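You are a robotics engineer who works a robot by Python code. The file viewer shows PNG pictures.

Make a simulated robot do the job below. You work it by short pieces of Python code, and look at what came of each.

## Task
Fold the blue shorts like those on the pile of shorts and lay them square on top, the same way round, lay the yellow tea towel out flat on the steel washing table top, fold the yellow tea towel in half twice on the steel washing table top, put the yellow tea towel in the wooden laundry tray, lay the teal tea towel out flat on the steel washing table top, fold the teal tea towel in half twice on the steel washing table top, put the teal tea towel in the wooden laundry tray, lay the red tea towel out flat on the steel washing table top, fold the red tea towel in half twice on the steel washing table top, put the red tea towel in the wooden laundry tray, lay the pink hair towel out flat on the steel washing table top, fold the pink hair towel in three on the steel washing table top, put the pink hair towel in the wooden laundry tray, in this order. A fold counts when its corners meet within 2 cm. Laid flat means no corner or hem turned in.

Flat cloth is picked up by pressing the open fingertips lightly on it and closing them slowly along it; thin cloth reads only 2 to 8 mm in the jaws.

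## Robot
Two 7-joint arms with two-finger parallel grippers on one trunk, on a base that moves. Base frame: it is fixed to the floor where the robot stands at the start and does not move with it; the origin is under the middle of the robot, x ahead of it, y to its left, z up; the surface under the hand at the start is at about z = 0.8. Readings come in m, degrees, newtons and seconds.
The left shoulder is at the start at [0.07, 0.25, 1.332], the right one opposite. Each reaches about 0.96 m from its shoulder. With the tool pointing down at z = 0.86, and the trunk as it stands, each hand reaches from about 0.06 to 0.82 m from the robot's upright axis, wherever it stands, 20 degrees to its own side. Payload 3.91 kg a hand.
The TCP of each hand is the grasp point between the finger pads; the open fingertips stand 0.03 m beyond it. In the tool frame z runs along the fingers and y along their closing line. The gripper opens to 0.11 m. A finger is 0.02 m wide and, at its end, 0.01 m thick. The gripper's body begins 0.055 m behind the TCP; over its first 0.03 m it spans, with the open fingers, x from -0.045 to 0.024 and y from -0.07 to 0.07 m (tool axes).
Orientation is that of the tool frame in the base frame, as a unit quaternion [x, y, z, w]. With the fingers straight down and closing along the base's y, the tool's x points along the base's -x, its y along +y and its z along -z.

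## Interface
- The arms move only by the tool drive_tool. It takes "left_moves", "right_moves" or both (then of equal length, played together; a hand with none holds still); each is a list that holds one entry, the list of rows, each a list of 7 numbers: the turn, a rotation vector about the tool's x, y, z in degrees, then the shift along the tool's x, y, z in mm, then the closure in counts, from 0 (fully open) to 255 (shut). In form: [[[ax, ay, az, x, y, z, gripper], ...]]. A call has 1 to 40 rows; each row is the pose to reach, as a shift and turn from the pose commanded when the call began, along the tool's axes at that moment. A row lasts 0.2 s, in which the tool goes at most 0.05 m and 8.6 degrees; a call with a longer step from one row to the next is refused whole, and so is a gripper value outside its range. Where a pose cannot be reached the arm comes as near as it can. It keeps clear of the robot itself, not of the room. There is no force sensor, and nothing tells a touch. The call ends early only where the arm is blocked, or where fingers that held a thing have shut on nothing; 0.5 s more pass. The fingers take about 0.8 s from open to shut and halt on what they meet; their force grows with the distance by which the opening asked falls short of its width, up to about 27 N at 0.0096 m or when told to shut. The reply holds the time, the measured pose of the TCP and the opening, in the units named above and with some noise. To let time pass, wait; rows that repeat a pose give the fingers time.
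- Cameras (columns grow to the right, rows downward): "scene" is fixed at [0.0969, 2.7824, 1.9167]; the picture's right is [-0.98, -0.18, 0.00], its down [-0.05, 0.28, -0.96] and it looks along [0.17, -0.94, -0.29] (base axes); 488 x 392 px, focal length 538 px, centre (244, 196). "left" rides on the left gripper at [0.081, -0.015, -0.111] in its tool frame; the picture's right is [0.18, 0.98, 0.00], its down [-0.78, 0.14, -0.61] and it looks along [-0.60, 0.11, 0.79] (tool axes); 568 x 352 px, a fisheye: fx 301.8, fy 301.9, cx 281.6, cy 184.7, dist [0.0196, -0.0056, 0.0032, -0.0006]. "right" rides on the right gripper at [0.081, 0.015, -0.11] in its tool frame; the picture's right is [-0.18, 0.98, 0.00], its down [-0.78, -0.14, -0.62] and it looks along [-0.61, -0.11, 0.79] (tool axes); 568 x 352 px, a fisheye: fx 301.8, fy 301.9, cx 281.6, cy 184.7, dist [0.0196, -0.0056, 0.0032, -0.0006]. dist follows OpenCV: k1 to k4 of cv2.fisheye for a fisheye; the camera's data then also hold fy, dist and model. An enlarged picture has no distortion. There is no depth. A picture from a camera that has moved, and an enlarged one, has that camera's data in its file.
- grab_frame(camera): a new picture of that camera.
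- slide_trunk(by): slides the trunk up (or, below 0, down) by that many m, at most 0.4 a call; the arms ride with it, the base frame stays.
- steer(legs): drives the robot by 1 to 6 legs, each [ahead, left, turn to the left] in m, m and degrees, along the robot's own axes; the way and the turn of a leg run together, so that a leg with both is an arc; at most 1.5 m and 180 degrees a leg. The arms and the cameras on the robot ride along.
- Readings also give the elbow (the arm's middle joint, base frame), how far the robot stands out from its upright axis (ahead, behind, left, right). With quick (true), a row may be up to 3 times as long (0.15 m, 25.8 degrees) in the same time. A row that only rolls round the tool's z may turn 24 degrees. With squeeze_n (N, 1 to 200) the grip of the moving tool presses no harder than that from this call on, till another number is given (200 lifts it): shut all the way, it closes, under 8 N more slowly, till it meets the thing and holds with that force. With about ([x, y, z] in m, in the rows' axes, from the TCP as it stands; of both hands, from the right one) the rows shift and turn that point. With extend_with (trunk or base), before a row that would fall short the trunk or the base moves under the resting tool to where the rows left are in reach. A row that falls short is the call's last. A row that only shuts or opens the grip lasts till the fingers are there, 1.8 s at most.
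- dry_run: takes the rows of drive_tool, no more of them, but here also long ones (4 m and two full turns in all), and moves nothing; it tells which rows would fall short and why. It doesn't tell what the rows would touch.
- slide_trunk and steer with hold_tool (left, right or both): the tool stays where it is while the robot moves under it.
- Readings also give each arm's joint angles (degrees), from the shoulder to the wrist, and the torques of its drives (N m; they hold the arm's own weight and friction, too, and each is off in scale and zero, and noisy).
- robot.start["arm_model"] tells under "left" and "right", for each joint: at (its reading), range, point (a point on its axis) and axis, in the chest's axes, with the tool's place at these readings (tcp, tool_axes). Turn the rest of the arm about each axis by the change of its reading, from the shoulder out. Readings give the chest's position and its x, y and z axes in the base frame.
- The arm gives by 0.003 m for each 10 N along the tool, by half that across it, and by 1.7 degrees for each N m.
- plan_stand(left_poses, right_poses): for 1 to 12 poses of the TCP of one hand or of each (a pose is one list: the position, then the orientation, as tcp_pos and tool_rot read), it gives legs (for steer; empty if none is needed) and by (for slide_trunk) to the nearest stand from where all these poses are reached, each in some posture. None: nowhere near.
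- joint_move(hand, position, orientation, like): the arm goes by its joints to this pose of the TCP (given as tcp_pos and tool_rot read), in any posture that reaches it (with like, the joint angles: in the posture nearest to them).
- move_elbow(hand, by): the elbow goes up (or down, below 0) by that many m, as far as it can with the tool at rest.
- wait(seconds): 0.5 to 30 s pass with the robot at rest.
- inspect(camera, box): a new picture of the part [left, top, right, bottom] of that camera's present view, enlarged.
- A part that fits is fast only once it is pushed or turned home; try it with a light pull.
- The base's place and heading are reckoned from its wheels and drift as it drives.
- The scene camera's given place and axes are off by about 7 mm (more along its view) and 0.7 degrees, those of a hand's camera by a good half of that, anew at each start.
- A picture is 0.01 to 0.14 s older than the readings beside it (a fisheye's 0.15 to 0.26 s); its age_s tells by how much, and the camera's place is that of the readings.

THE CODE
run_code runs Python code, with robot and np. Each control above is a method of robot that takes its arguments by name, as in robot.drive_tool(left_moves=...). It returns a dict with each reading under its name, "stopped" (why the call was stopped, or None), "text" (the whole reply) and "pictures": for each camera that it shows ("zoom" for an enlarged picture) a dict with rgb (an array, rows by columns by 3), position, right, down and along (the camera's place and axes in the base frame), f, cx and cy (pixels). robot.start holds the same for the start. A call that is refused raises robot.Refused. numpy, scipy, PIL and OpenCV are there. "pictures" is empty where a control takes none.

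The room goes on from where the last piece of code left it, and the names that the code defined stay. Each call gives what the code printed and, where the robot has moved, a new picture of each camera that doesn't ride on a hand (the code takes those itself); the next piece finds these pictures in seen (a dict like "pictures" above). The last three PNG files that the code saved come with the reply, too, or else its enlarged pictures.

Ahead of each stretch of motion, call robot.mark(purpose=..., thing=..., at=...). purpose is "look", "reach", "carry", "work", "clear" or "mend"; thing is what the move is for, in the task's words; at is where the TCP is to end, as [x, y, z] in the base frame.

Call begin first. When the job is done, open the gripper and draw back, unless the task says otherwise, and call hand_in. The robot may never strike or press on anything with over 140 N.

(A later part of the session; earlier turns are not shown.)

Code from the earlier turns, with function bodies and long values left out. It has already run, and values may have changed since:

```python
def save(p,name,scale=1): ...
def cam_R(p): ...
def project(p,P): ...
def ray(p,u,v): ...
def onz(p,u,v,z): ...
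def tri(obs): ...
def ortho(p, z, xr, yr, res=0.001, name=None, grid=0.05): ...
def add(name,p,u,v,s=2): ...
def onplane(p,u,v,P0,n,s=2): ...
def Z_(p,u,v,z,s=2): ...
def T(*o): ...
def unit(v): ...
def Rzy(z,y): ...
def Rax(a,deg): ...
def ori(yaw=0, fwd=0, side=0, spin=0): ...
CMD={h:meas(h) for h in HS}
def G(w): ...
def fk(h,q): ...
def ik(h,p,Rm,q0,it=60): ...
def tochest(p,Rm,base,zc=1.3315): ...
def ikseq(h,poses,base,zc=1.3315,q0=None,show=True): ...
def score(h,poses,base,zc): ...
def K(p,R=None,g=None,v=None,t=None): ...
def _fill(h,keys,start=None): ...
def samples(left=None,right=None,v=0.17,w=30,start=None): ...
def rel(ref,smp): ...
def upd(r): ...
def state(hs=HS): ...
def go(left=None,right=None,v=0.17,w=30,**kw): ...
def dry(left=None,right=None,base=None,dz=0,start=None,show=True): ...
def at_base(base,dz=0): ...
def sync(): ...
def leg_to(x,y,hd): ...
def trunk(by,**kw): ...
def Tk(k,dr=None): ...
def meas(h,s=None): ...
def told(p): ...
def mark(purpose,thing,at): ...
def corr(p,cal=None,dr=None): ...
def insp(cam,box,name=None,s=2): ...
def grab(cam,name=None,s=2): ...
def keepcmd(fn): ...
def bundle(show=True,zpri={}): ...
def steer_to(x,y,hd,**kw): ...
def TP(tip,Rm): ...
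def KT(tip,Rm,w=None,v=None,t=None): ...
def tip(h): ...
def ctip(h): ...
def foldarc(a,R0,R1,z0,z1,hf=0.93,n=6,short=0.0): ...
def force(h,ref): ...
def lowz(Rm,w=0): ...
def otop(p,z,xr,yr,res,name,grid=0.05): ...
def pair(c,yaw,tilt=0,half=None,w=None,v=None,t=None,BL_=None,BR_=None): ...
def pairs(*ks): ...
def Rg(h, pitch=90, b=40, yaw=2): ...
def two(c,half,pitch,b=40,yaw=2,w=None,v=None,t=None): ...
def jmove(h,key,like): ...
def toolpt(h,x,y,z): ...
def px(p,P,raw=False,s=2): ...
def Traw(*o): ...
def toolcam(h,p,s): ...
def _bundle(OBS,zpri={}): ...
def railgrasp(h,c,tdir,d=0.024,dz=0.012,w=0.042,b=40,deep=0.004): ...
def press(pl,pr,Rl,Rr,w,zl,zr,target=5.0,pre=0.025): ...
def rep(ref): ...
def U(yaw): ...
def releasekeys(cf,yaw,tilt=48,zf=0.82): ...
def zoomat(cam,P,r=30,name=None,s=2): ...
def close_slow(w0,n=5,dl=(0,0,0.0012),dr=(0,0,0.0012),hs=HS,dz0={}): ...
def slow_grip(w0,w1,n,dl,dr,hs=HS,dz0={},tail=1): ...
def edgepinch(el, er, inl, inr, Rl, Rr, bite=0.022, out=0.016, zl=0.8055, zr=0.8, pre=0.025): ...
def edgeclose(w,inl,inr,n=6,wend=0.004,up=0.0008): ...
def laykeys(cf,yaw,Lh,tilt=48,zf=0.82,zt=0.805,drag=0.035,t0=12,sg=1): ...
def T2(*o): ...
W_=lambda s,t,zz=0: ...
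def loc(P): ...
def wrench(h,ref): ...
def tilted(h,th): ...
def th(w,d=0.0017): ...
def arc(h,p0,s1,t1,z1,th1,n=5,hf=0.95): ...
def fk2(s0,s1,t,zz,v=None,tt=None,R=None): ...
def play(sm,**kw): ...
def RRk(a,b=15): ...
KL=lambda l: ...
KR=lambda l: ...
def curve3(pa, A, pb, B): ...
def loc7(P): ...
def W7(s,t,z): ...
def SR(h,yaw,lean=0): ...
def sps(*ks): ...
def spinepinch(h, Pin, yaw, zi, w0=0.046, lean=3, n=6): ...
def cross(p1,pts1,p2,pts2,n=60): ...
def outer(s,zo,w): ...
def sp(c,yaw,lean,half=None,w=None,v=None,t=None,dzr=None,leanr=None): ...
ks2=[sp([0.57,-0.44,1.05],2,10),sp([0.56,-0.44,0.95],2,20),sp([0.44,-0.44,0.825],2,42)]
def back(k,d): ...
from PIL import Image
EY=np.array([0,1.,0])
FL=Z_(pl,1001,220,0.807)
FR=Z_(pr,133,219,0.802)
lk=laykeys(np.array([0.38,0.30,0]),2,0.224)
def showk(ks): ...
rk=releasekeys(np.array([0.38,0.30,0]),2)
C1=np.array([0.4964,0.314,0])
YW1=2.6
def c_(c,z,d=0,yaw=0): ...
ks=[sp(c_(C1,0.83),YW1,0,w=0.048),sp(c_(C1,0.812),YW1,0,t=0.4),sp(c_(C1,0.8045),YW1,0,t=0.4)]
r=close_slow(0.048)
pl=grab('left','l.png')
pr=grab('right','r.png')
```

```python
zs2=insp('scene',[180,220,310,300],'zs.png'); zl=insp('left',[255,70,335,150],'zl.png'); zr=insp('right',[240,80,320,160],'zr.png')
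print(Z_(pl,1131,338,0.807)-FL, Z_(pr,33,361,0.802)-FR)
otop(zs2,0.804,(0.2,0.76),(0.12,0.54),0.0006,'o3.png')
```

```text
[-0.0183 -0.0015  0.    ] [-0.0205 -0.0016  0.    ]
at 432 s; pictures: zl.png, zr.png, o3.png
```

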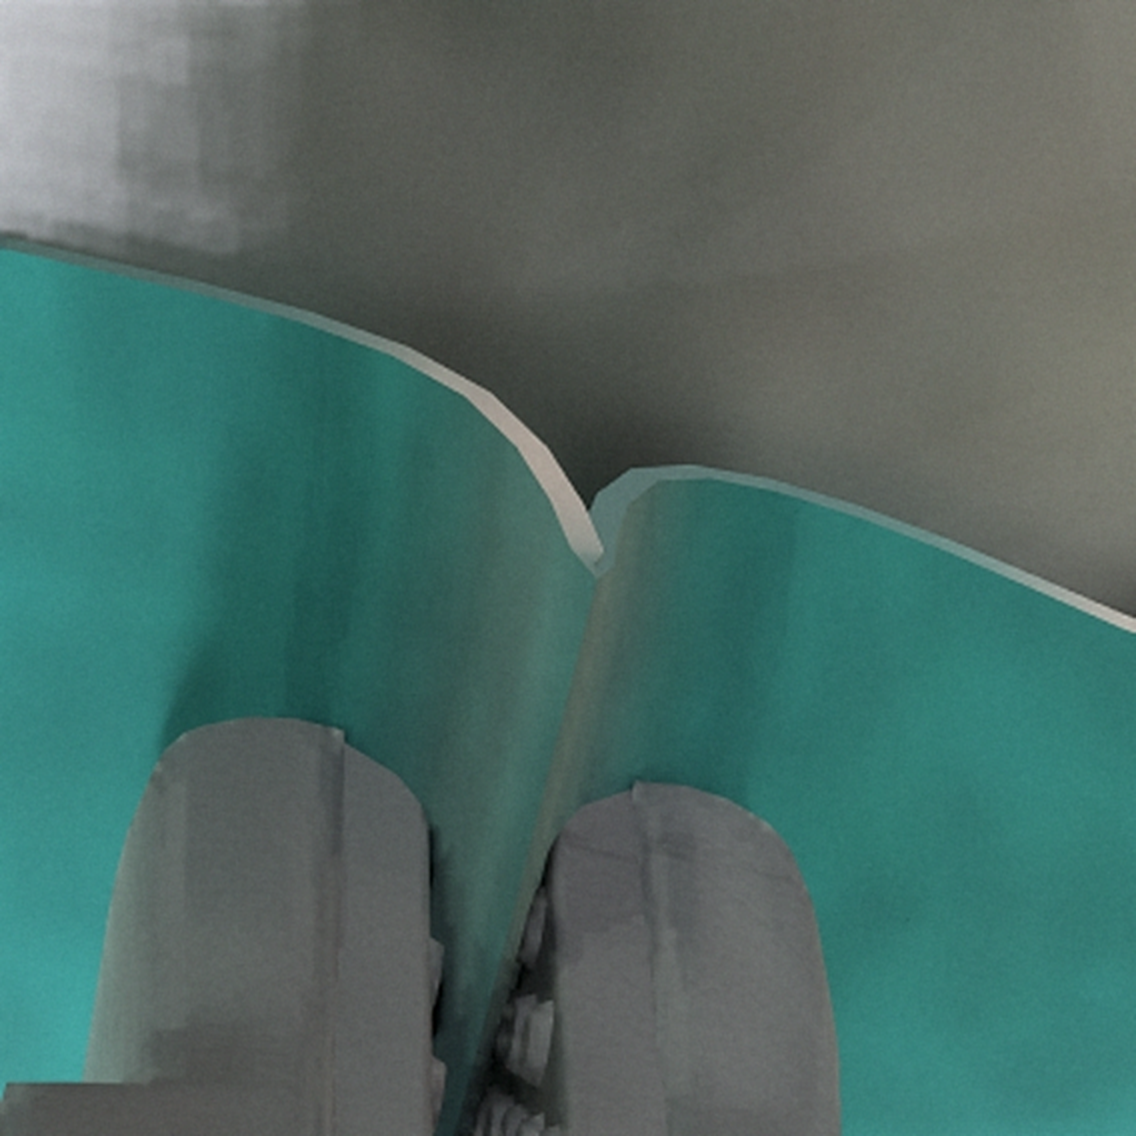

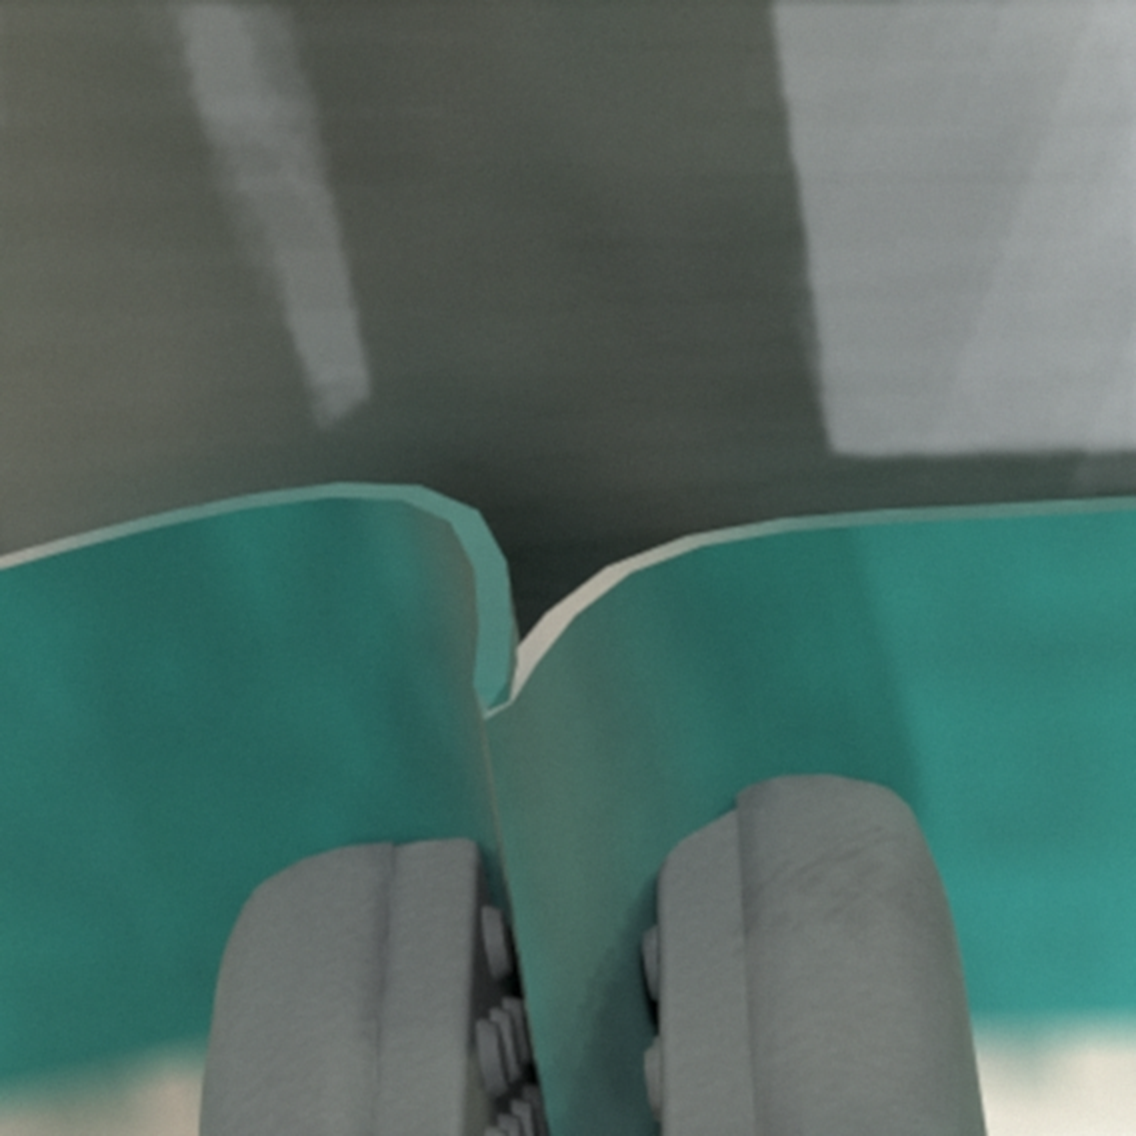

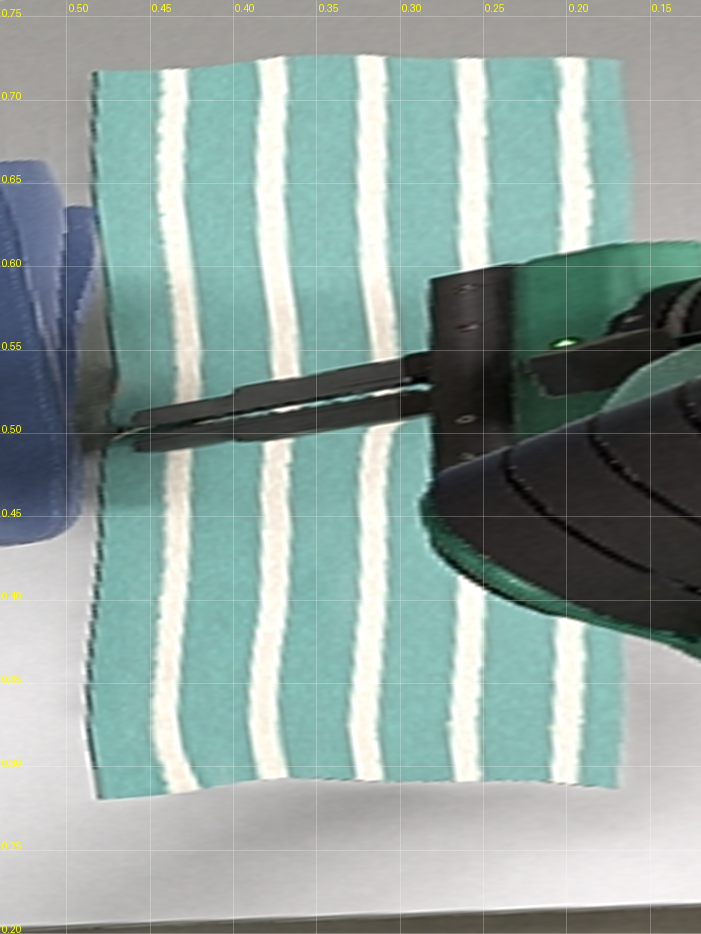

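```python
HF=0.1345; DZ=-0.005
def lay(cf,yaw,Lh,lean=46,zf=0.82,zt=0.805,drag=0.035,t0=12):
    # free edges touch at the far side, the held fold ends at cf
    f=lambda d,z,l,**k: sp(c_(cf,z,d,yaw),yaw,l,**k)
    x0=Lh+drag+0.015
    return [f(x0,zt+Lh+0.02,t0),f(x0-0.025,zt+Lh-0.010,t0+3,v=0.08),f(x0-0.07,zt+Lh-0.035,t0+8,v=0.1),f(Lh*0.51,zt+Lh*0.455,(t0+lean)/2+4),f(0.028,zf+0.014,lean-2),f(0,zf,lean,v=0.07)]
cf=np.array([0.365,0.285,0])
lk=lay(cf,2,0.218)
up=[sp(c_(C1,0.83),YW1,0,v=0.07),sp(c_(C1,0.95,0.005),YW1,2),sp(c_(C1,1.055,0.03),YW1,6)]
r=dry(*sps(*(up+lk))); print(r['text'][:200])
mark('work','teal tea towel',[0.52,0.45,1.085])
r=go(*sps(*up),v=0.15); state()
pl=grab('left','l.png'); pr=grab('right','r.png'); zs=insp('scene',[195,195,295,290],'zs.png')
```

```text
27 rows: every row is in reach
every row is in reach
left p [0.5165 0.4478 1.0841] dev mm [-0.6 -0.4 -0.7] rot 0.3 w 0.0031 q [ 84.  30. -79. 108.  81. -98. -12.] elb [0.4  0.79 1.22]
right p [0.5295 0.1789 1.0787] dev mm [ 0.2 -0.6 -1.1] rot 0.4 w 0.0027 q [ 78.  44. -73. 113.  80. -99. -25.] elb [ 0.36 -0.16  1.2 ]
t 435.3 chest [-0.0072, 0.3498, 1.2521] base [-0.0135, 0.3484, 1.2]
at 436 s; pictures: scene, l.png, r.png, zs.png
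```

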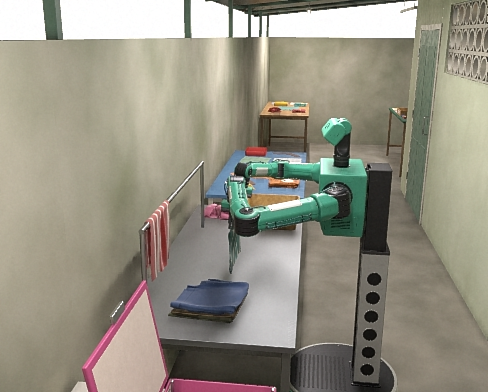

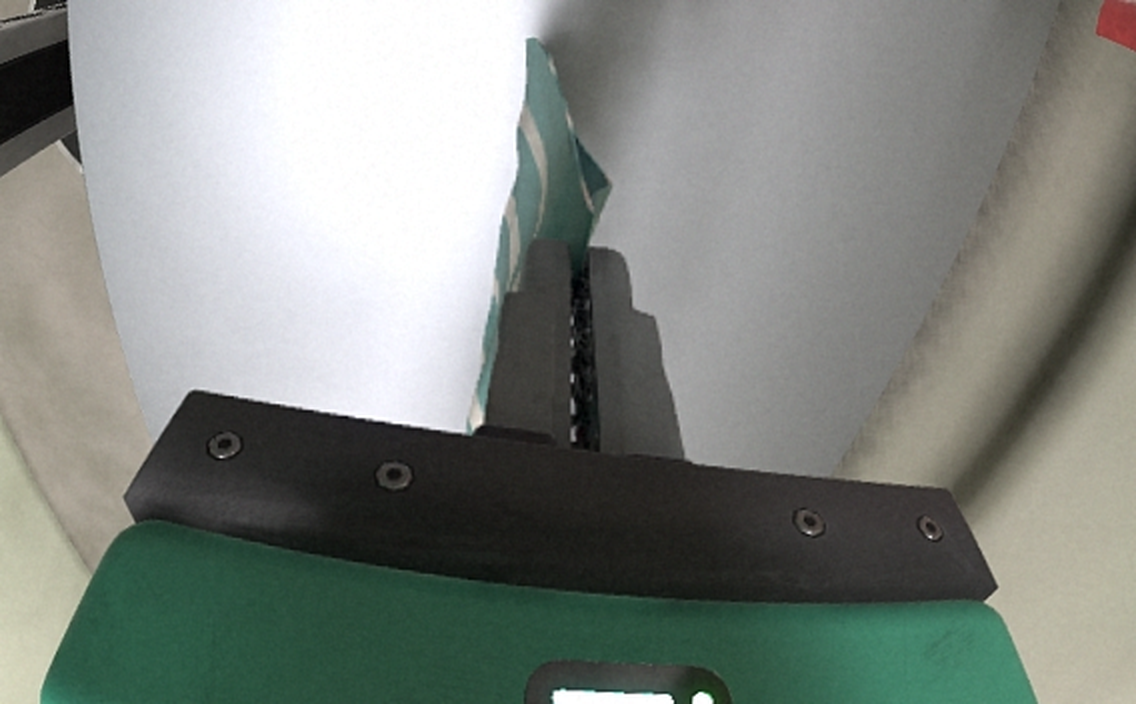

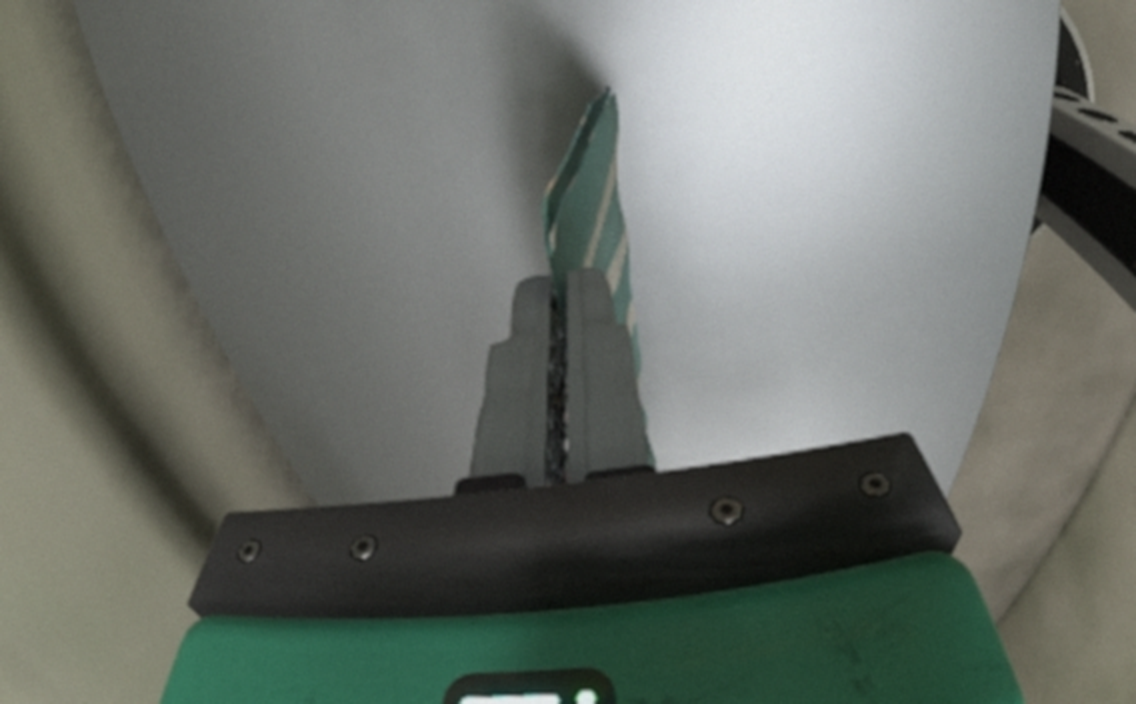

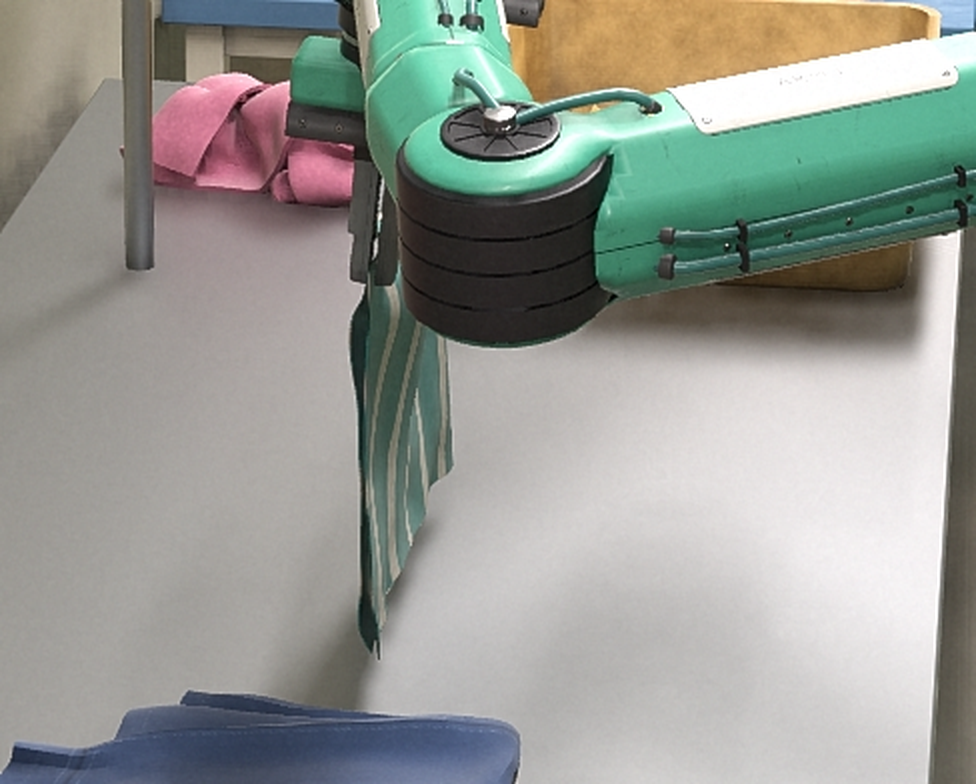

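```python
print(onplane(zs,379,660,[0,0.47,0],EY),onplane(zs,373,653,[0,0.47,0],EY))
mark('work','teal tea towel',[0.34,0.42,0.84])
r=go(*sps(*lk),v=0.15); state()
pl=grab('left','l.png'); pr=grab('right','r.png'); zs=insp('scene',[200,225,300,290],'zs.png')
```

```text
[0.5246 0.47   0.8254] [0.5281 0.47   0.8296]
left p [0.338  0.4183 0.84  ] dev mm [-0.8 -0.3 -0.8] rot 0.4 w 0.0031 q [  56.   23. -116.  128.   -1. -103.   23.] elb [0.35 0.75 1.03]
right p [0.3477 0.1484 0.8353] dev mm [-0.5 -1.4 -0.5] rot 0.1 w 0.0023 q [ 37.  57. -98. 136. -16. -81.   8.] elb [ 0.21 -0.22  1.06]
t 440.3 chest [-0.0092, 0.3491, 1.2521] base [-0.0135, 0.3484, 1.2]
at 440 s; pictures: scene, l.png, r.png, zs.png
```

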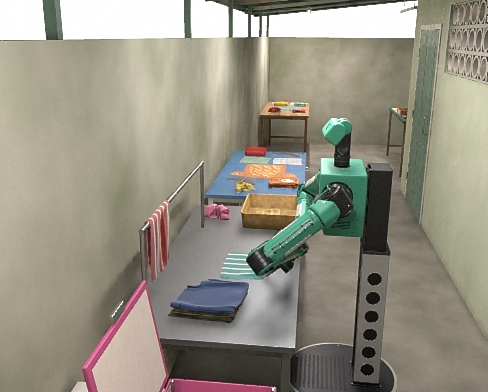

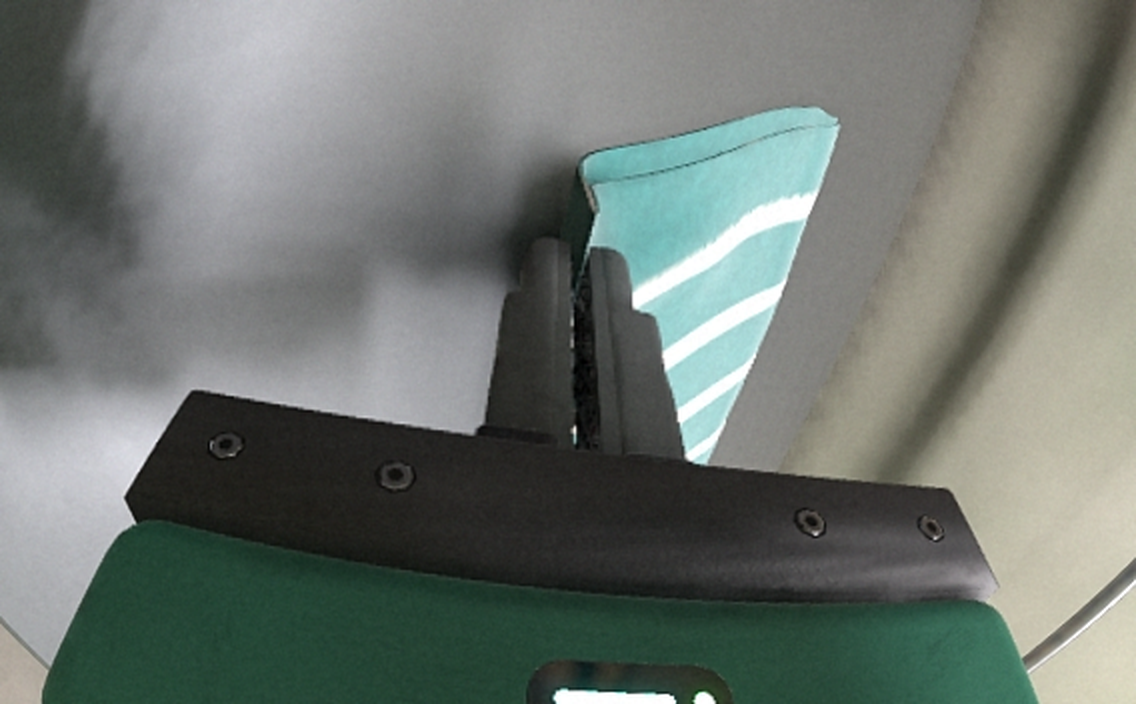

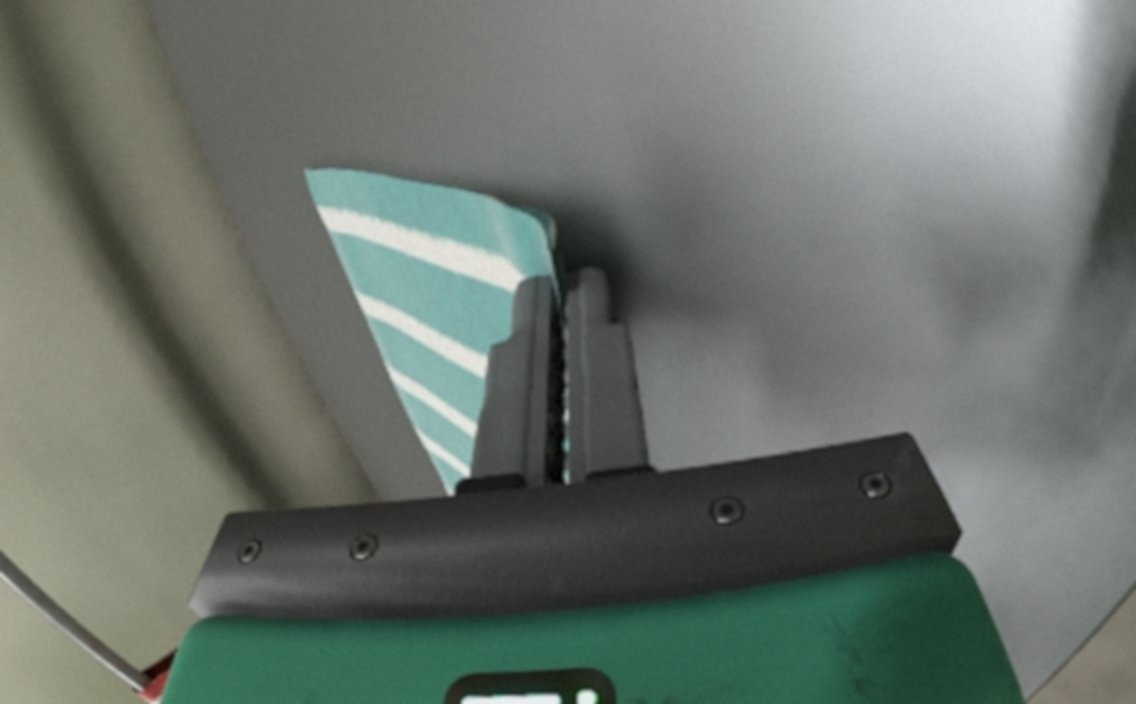

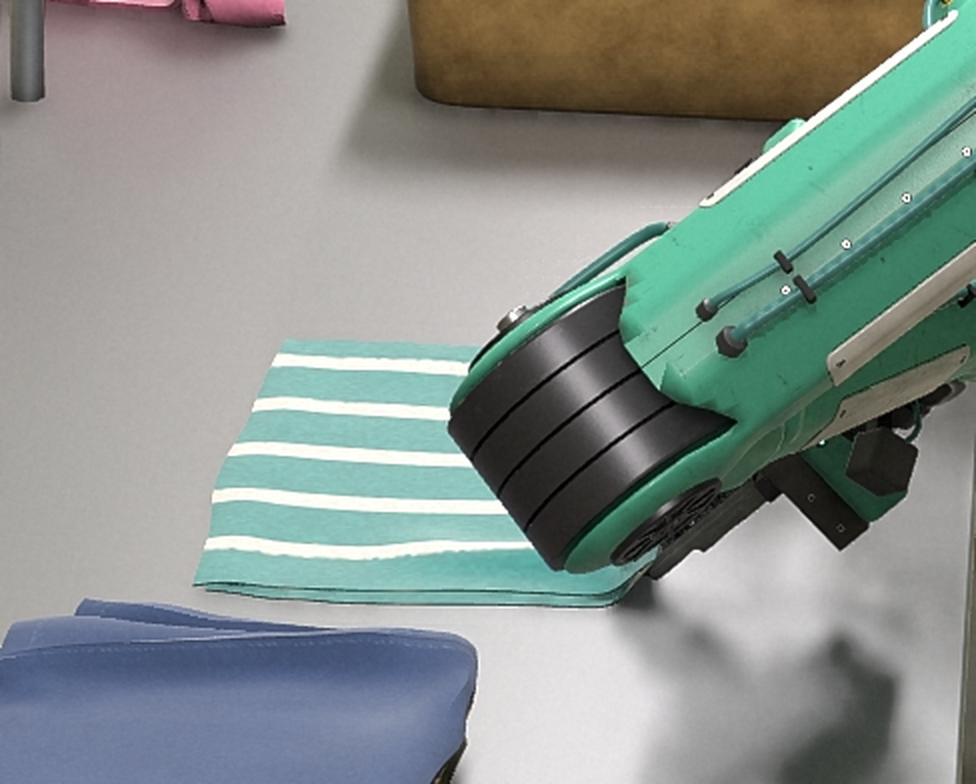

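```python
def rel(cf,yaw,lean=46,zf=0.82):
    return [sp(c_(cf,zf+0.006,-0.003,yaw),yaw,lean,w=0.02,t=0.6),sp(c_(cf,zf+0.02,-0.04,yaw),yaw,lean-2,w=0.03,v=0.07)]
ks=rel(cf,2)+[sp([0.38,0.285,0.91],-12,20,half=0.125,w=0.06),sp([0.44,0.285,0.93],-50,5,half=0.105,w=0.08),sp([0.465,0.285,0.925],-88,0,half=0.092,w=0.086)]
r=dry(*sps(*ks)); print(r['text'][:300])
HF2=0.09
ks2=[sp([0.465,0.285,0.805],-88,0,half=HF2),sp([0.465,0.285,0.96],-88,0,half=HF2),sp([0.50,0.25,0.97],-45,5,half=HF2),sp([0.56,0.22,0.95],0,12,half=HF2),sp([0.42,0.22,0.82],0,46,half=HF2)]
r=dry(*sps(*(ks[-2:]+ks2))); print(r['text'][:300])
```

```text
Traceback (most recent call last):
  File "code208", line 4, in <module>
    r=dry(*sps(*ks)); print(r['text'][:300])
  File "code12", line 62, in dry
    a[h+'_moves']=[rel(CMD[h],s)]
                   ~~~^^^^^^^^^^
  File "code208", line 2, in rel
    return [sp(c_(cf,zf+0.006,-0.003,yaw),yaw,lean,w=0.02,t=0.6),sp(c_(cf,zf+0.02,-0.04,yaw),yaw,lean-2,w=0.03,v=0.07)]
               ~~^^^^^^^^^^^^^^^^^^^^^^^^
  File "code203", line 2, in c_
    def c_(c,z,d=0,yaw=0): return np.array([c[0],c[1],z])+U(yaw)*d
                                  ~~~~~~~~^^^^^^^^^^^^^^^
ValueError: setting an array element with a sequence. The requested array has an inhomogeneous shape after 1 dimensions. The detected shape was (3,) + inhomogeneous part.
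at 440 s; pictures: none, as the robot has not moved
```

```python
import dis, types, gc
relk=rel
old=[o for o in gc.get_objects() if isinstance(o,types.FunctionType) and o.__name__=='rel']
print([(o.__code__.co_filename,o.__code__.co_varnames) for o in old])
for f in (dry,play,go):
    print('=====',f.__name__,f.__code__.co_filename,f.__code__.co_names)
print(type(CMD['left']),len(CMD['left']))
def short(f):
    out=[]
    for i in dis.get_instructions(f):
        out.append(f"{i.opname.replace('LOAD_','L').replace('STORE_','S')}:{i.argrepr}" if i.argrepr else i.opname)
    print(' '.join(out))
short(dry); print(); short(play)
```

```text
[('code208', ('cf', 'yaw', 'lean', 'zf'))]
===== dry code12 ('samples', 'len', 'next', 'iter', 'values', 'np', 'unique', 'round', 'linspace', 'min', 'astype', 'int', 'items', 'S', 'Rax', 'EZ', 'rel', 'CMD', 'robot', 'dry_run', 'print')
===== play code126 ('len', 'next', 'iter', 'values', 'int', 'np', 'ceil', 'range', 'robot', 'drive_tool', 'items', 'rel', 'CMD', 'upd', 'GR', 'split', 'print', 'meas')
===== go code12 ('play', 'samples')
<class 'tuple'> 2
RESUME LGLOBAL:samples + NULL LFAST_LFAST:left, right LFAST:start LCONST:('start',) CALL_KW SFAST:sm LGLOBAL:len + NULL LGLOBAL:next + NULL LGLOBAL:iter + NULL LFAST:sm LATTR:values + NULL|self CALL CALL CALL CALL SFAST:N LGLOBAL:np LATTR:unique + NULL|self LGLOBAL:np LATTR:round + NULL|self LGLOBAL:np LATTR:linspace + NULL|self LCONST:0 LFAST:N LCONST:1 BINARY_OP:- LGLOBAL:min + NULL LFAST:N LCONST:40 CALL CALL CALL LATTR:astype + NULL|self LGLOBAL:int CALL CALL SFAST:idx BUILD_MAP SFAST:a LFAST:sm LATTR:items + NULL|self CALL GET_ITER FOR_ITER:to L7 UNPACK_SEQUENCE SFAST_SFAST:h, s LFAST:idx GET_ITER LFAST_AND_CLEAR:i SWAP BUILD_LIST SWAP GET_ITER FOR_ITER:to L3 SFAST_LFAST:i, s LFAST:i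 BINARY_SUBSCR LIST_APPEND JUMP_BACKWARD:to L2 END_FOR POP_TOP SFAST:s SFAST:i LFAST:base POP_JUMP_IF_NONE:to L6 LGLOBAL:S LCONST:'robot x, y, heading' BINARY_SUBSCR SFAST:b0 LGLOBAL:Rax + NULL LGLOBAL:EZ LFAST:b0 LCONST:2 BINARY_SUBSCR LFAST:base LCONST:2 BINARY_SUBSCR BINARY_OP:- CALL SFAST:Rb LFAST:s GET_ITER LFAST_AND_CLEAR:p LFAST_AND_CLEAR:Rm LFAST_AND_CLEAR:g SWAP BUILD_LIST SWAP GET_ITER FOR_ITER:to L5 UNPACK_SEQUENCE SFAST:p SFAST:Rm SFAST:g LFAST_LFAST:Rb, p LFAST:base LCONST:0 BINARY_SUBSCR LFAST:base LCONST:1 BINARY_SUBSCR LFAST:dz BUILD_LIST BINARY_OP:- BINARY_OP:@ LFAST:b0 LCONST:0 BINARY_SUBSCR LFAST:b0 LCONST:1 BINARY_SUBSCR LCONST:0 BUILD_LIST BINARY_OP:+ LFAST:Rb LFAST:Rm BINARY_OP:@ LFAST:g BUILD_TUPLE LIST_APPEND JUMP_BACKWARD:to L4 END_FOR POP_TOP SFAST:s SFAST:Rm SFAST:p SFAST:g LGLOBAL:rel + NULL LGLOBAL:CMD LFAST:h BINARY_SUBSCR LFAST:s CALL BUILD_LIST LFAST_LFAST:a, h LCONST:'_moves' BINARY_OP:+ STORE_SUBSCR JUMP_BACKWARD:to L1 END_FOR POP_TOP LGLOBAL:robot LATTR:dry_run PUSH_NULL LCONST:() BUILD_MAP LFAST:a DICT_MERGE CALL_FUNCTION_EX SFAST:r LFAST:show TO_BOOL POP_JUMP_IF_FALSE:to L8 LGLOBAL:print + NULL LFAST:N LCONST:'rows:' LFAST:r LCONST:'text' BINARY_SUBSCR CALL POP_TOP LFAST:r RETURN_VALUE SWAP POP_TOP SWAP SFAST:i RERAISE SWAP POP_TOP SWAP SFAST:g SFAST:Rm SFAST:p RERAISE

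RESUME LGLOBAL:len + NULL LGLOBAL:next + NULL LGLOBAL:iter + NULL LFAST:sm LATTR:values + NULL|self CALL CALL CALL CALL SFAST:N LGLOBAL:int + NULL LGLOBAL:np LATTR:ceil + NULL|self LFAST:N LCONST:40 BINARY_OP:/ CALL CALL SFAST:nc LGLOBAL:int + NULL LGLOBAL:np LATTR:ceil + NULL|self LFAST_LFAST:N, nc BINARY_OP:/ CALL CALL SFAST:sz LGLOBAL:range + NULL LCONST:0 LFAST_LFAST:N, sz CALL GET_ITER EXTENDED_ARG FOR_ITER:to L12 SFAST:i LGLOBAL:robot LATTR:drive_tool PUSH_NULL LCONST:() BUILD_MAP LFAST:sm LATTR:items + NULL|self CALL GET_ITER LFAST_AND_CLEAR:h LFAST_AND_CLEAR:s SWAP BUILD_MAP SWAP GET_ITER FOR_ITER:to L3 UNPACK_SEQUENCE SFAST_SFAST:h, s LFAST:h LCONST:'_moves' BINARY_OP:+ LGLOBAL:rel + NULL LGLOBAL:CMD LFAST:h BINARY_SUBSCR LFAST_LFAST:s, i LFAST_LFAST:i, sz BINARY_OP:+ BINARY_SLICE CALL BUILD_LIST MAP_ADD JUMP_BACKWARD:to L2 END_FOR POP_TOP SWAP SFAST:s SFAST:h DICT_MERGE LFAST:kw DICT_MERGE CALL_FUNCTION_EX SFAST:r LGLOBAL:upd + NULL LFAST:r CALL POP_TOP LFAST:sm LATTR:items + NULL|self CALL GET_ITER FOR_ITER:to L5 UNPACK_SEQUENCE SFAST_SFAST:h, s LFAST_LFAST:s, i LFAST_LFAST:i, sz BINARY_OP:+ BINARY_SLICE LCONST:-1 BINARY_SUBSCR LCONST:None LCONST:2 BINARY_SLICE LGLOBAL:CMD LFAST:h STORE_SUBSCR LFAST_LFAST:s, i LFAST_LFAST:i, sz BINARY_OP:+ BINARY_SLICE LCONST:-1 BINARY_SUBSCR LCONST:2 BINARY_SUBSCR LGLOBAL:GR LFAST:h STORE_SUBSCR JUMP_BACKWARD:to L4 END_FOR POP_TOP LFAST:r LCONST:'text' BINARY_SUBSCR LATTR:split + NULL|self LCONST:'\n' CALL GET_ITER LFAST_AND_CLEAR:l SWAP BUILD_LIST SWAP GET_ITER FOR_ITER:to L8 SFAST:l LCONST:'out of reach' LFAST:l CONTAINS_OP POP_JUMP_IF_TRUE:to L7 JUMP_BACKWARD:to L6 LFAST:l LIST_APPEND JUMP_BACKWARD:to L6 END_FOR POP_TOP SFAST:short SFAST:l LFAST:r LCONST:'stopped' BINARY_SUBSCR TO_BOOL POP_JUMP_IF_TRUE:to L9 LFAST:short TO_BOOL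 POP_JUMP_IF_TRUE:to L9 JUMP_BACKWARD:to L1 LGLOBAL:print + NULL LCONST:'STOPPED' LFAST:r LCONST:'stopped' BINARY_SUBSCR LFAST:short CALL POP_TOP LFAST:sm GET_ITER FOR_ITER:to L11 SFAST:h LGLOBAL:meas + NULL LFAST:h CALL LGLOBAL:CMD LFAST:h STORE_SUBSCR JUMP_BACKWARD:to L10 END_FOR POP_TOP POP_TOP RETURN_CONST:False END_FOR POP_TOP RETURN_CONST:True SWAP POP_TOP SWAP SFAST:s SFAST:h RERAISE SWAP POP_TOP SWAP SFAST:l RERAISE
at 440 s; pictures: none, as the robot has not moved
```

```python
from scipy.spatial.transform import Rotation as _Rot
def rel(c,s):
    p0,R0=c[0],c[1]
    return [[float(x) for x in np.degrees(_Rot.from_matrix(R0.T@Rm_).as_rotvec())]+[float(x) for x in R0.T@(np.array(p_)-p0)*1000]+[int(round(g_))] for p_,Rm_,g_ in s]
used={}
def names(co):
    s={i.argval for i in dis.get_instructions(co) if i.opname=='LOAD_GLOBAL'}
    for c in co.co_consts:
        if isinstance(c,types.CodeType): s|=names(c)
    return s
for n,f in list(globals().items()):
    if isinstance(f,types.FunctionType) and f.__code__.co_filename.startswith('code'):
        for g_ in names(f.__code__):
            if g_ in globals(): used.setdefault(g_,set()).add(n)
print(sorted(used))
for n in ['cross','outer','back','lay','c_','a','b','d','z','r','up','short','names','L','R_','cf','C1','YC','HF','DZ']:
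    if n in used: print(n,used[n])
ks=relk(cf,2)+[sp([0.38,0.285,0.91],-12,20,half=0.125,w=0.06),sp([0.44,0.285,0.93],-50,5,half=0.105,w=0.08),sp([0.465,0.285,0.925],-88,0,half=0.092,w=0.086)]
r=dry(*sps(*ks))
HF2=0.09
ks2=[sp([0.465,0.285,0.805],-88,0,half=HF2),sp([0.465,0.285,0.96],-88,0,half=HF2),sp([0.50,0.25,0.97],-45,5,half=HF2),sp([0.56,0.22,0.95],0,12,half=HF2),sp([0.42,0.22,0.82],0,46,half=HF2)]
r=dry(*sps(*(ks[-2:]+ks2)))
sm=samples(*sps(*ks)); print(np.round(rel(CMD['left'],sm['left'][:5]),1))
```

```text
['AM', 'AX0', 'BL', 'BL0', 'BR', 'BR0', 'CAL', 'CMD', 'CubicHermiteSpline', 'D0', 'DR', 'DZ', 'EX', 'EY', 'EZ', 'FT', 'G', 'GR', 'HALF', 'HF', 'HS', 'Image', 'ImageDraw', 'K', 'KT', 'LOG', 'O', 'OBS', 'PI', 'PIV', 'PT', 'PchipInterpolator', 'QN', 'R0', 'RRk', 'Rax', 'Rb', 'Rg', 'Rot', 'S', 'SR', 'ST', 'Slerp', 'T', 'TC', 'TP', 'Tk', 'U', 'W7', 'W_', 'Y', '_Rot', '_bundle', '_fill', 'c_', 'cam_R', 'corr', 'cs', 'cv2', 'dis', 'e', 'e7', 'ey', 'fk', 'force', 'go', 'grab', 'ik', 'insp', 'keepcmd', 'least_squares', 'leg_to', 'lowz', 'meas', 'names', 'np', 'onplane', 'ori', 'ortho', 'pair', 'play', 'press', 'project', 'px', 'ray', 'rel', 'rep', 'robot', 'samples', 'save', 'sn', 'sp', 'sync', 'tilted', 'tip', 'tochest', 'told', 'tri', 'tt', 'types', 'u', 'u7', 'unit', 'upd']
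c_ {'lay', 'relk'}
names {'names'}
HF {'sp'}
DZ {'sp'}
24 rows: right hand would fall short: row 8, 9, 10, 11, 12, 13, 14 (row 8: joint 4 at its end (1 is at the shoulder); short by 0.023 m and 6.0 degrees; another posture of the arm reaches the last pose; with extend_with the robot looks for a place from which the rows are in reach)
47 rows: every row is in reach
[[ -0.   -0.    0.    0.    0.4  -0.9 240. ]
 [ -0.   -0.    0.   -0.    1.3  -3.1 225. ]
 [ -0.   -0.    0.   -0.    2.2  -6.2 209. ]
 [  0.7  -0.   -0.    0.1  -2.4 -16.  201. ]
 [  1.4  -0.    0.    0.3 -11.1 -32.5 193. ]]
at 440 s; pictures: scene
```

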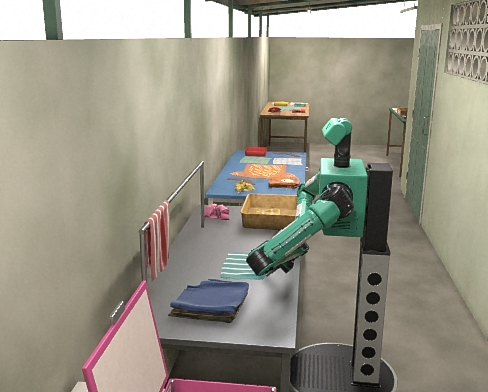

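```python
ks=relk(cf,2)+[sp([0.375,0.28,0.885],2,24,half=0.135,w=0.05),sp([0.46,0.28,0.925],-25,6,half=0.12,w=0.07),sp([0.475,0.283,0.93],-58,0,half=0.10,w=0.08),sp([0.465,0.285,0.925],-88,0,half=0.092,w=0.086)]
r=dry(*sps(*ks))
if 'every row' in r['text']:
    mark('clear','teal tea towel',[0.37,0.41,0.91])
    go(*sps(*ks[:3]),w=40)
    mark('reach','teal tea towel',[0.557,0.288,0.955])
    go(*sps(*ks[3:]),w=42); state()
    pl=grab('left','l.png'); pr=grab('right','r.png'); zs=insp('scene',[200,225,300,290],'zs.png')
```

```text
26 rows: every row is in reach
left p [0.5562 0.288  0.9544] dev mm [-0.8 -0.2 -0.6] rot 0.3 w 0.0862 q [  79.    6.  -91.   80.   79.  -86. -104.] elb [0.44 0.63 1.18]
right p [0.3726 0.281  0.9493] dev mm [-0.4 -0.8 -0.7] rot 0.2 w 0.0862 q [  60.   32.  -78.  127.   66. -101.   89.] elb [ 0.37 -0.09  1.08]
t 445.7 chest [-0.0074, 0.3492, 1.2526] base [-0.0135, 0.3484, 1.2]
at 446 s; pictures: scene, l.png, r.png, zs.png
```

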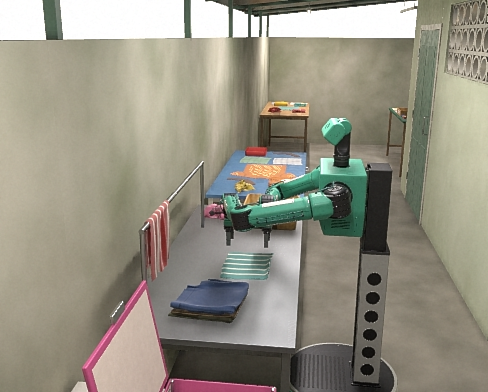

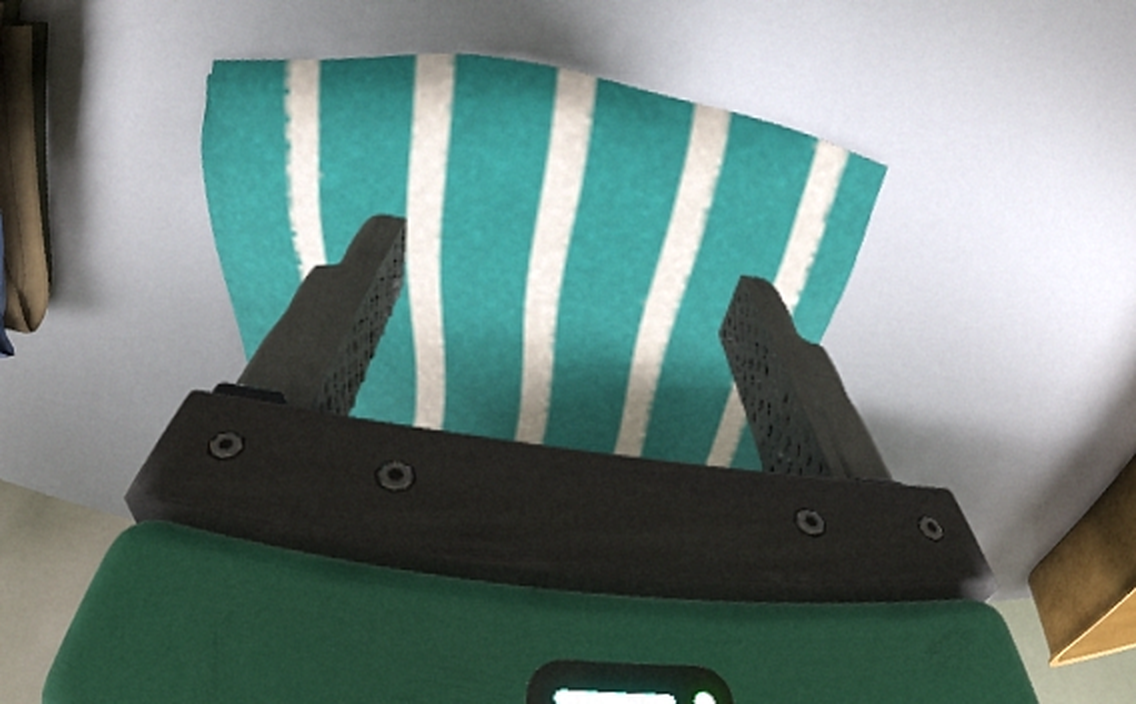

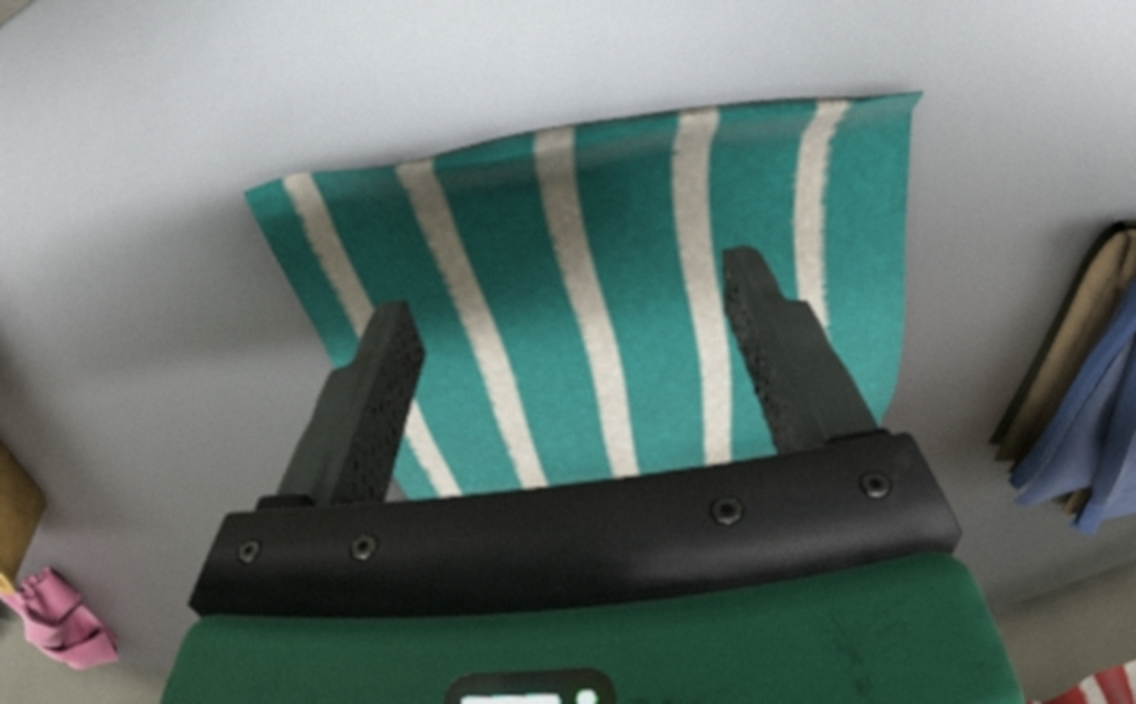

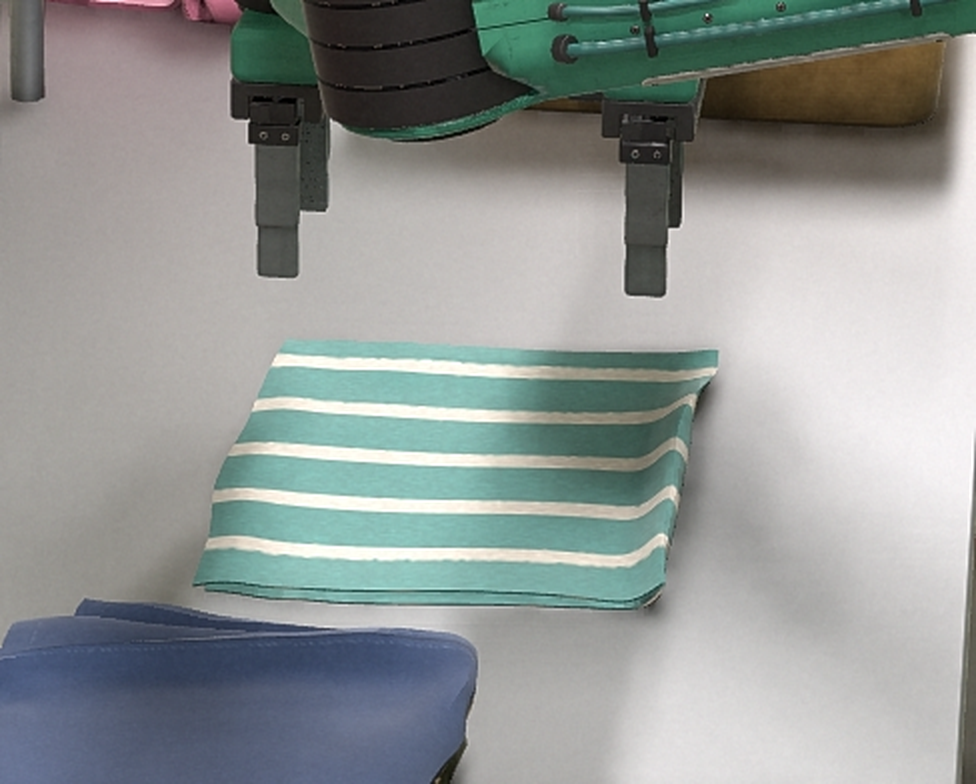

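```python
za=insp('left',[85,10,145,70],'za.png'); zb=insp('left',[400,50,470,110],'zb.png')
A=Z_(pl,214,60,0.809); A2=Z_(pl,208,73,0.807); B=Z_(pl,887,166,0.809); print('hemL',A,A2,'hemR',B,np.linalg.norm(A-B))
print('closed',T((pr,244,192),(zs,718,351)),T((pr,922,92),(zs,664,585)))
for zz in (0.804,0.812): print(Z_(pr,244,192,zz),Z_(pr,922,92,zz),Z_(pr,555,128,zz))
otop(pl,0.808,(0.30,0.64),(0.10,0.48),0.0005,'o1.png'); otop(pr,0.803,(0.30,0.64),(0.10,0.48),0.0005,'o2.png')
a=np.hstack([np.array(Image.open('o1.png').convert('RGB')),np.array(Image.open('o2.png').convert('RGB'))]); Image.fromarray(a).save('o.png')
Image.open('za.png').resize((700,700)).save('za2.png'); Image.open('zb.png').resize((700,700)).save('zb2.png')
```

```text
hemL [0.5739 0.4539 0.809 ] [0.5672 0.4583 0.807 ] hemR [0.587  0.1431 0.809 ] 0.3111506804312339
closed (array([0.3576, 0.1238, 0.8037]), [0.0033, 0.0033]) (array([0.3494, 0.4449, 0.8131]), [0.0043, 0.0043])
[0.3541 0.1246 0.804 ] [0.3471 0.4498 0.804 ] [0.3539 0.2787 0.804 ]
[0.352  0.1298 0.812 ] [0.3452 0.445  0.812 ] [0.3518 0.2792 0.812 ]
at 446 s; pictures: o.png, za2.png, zb2.png
```

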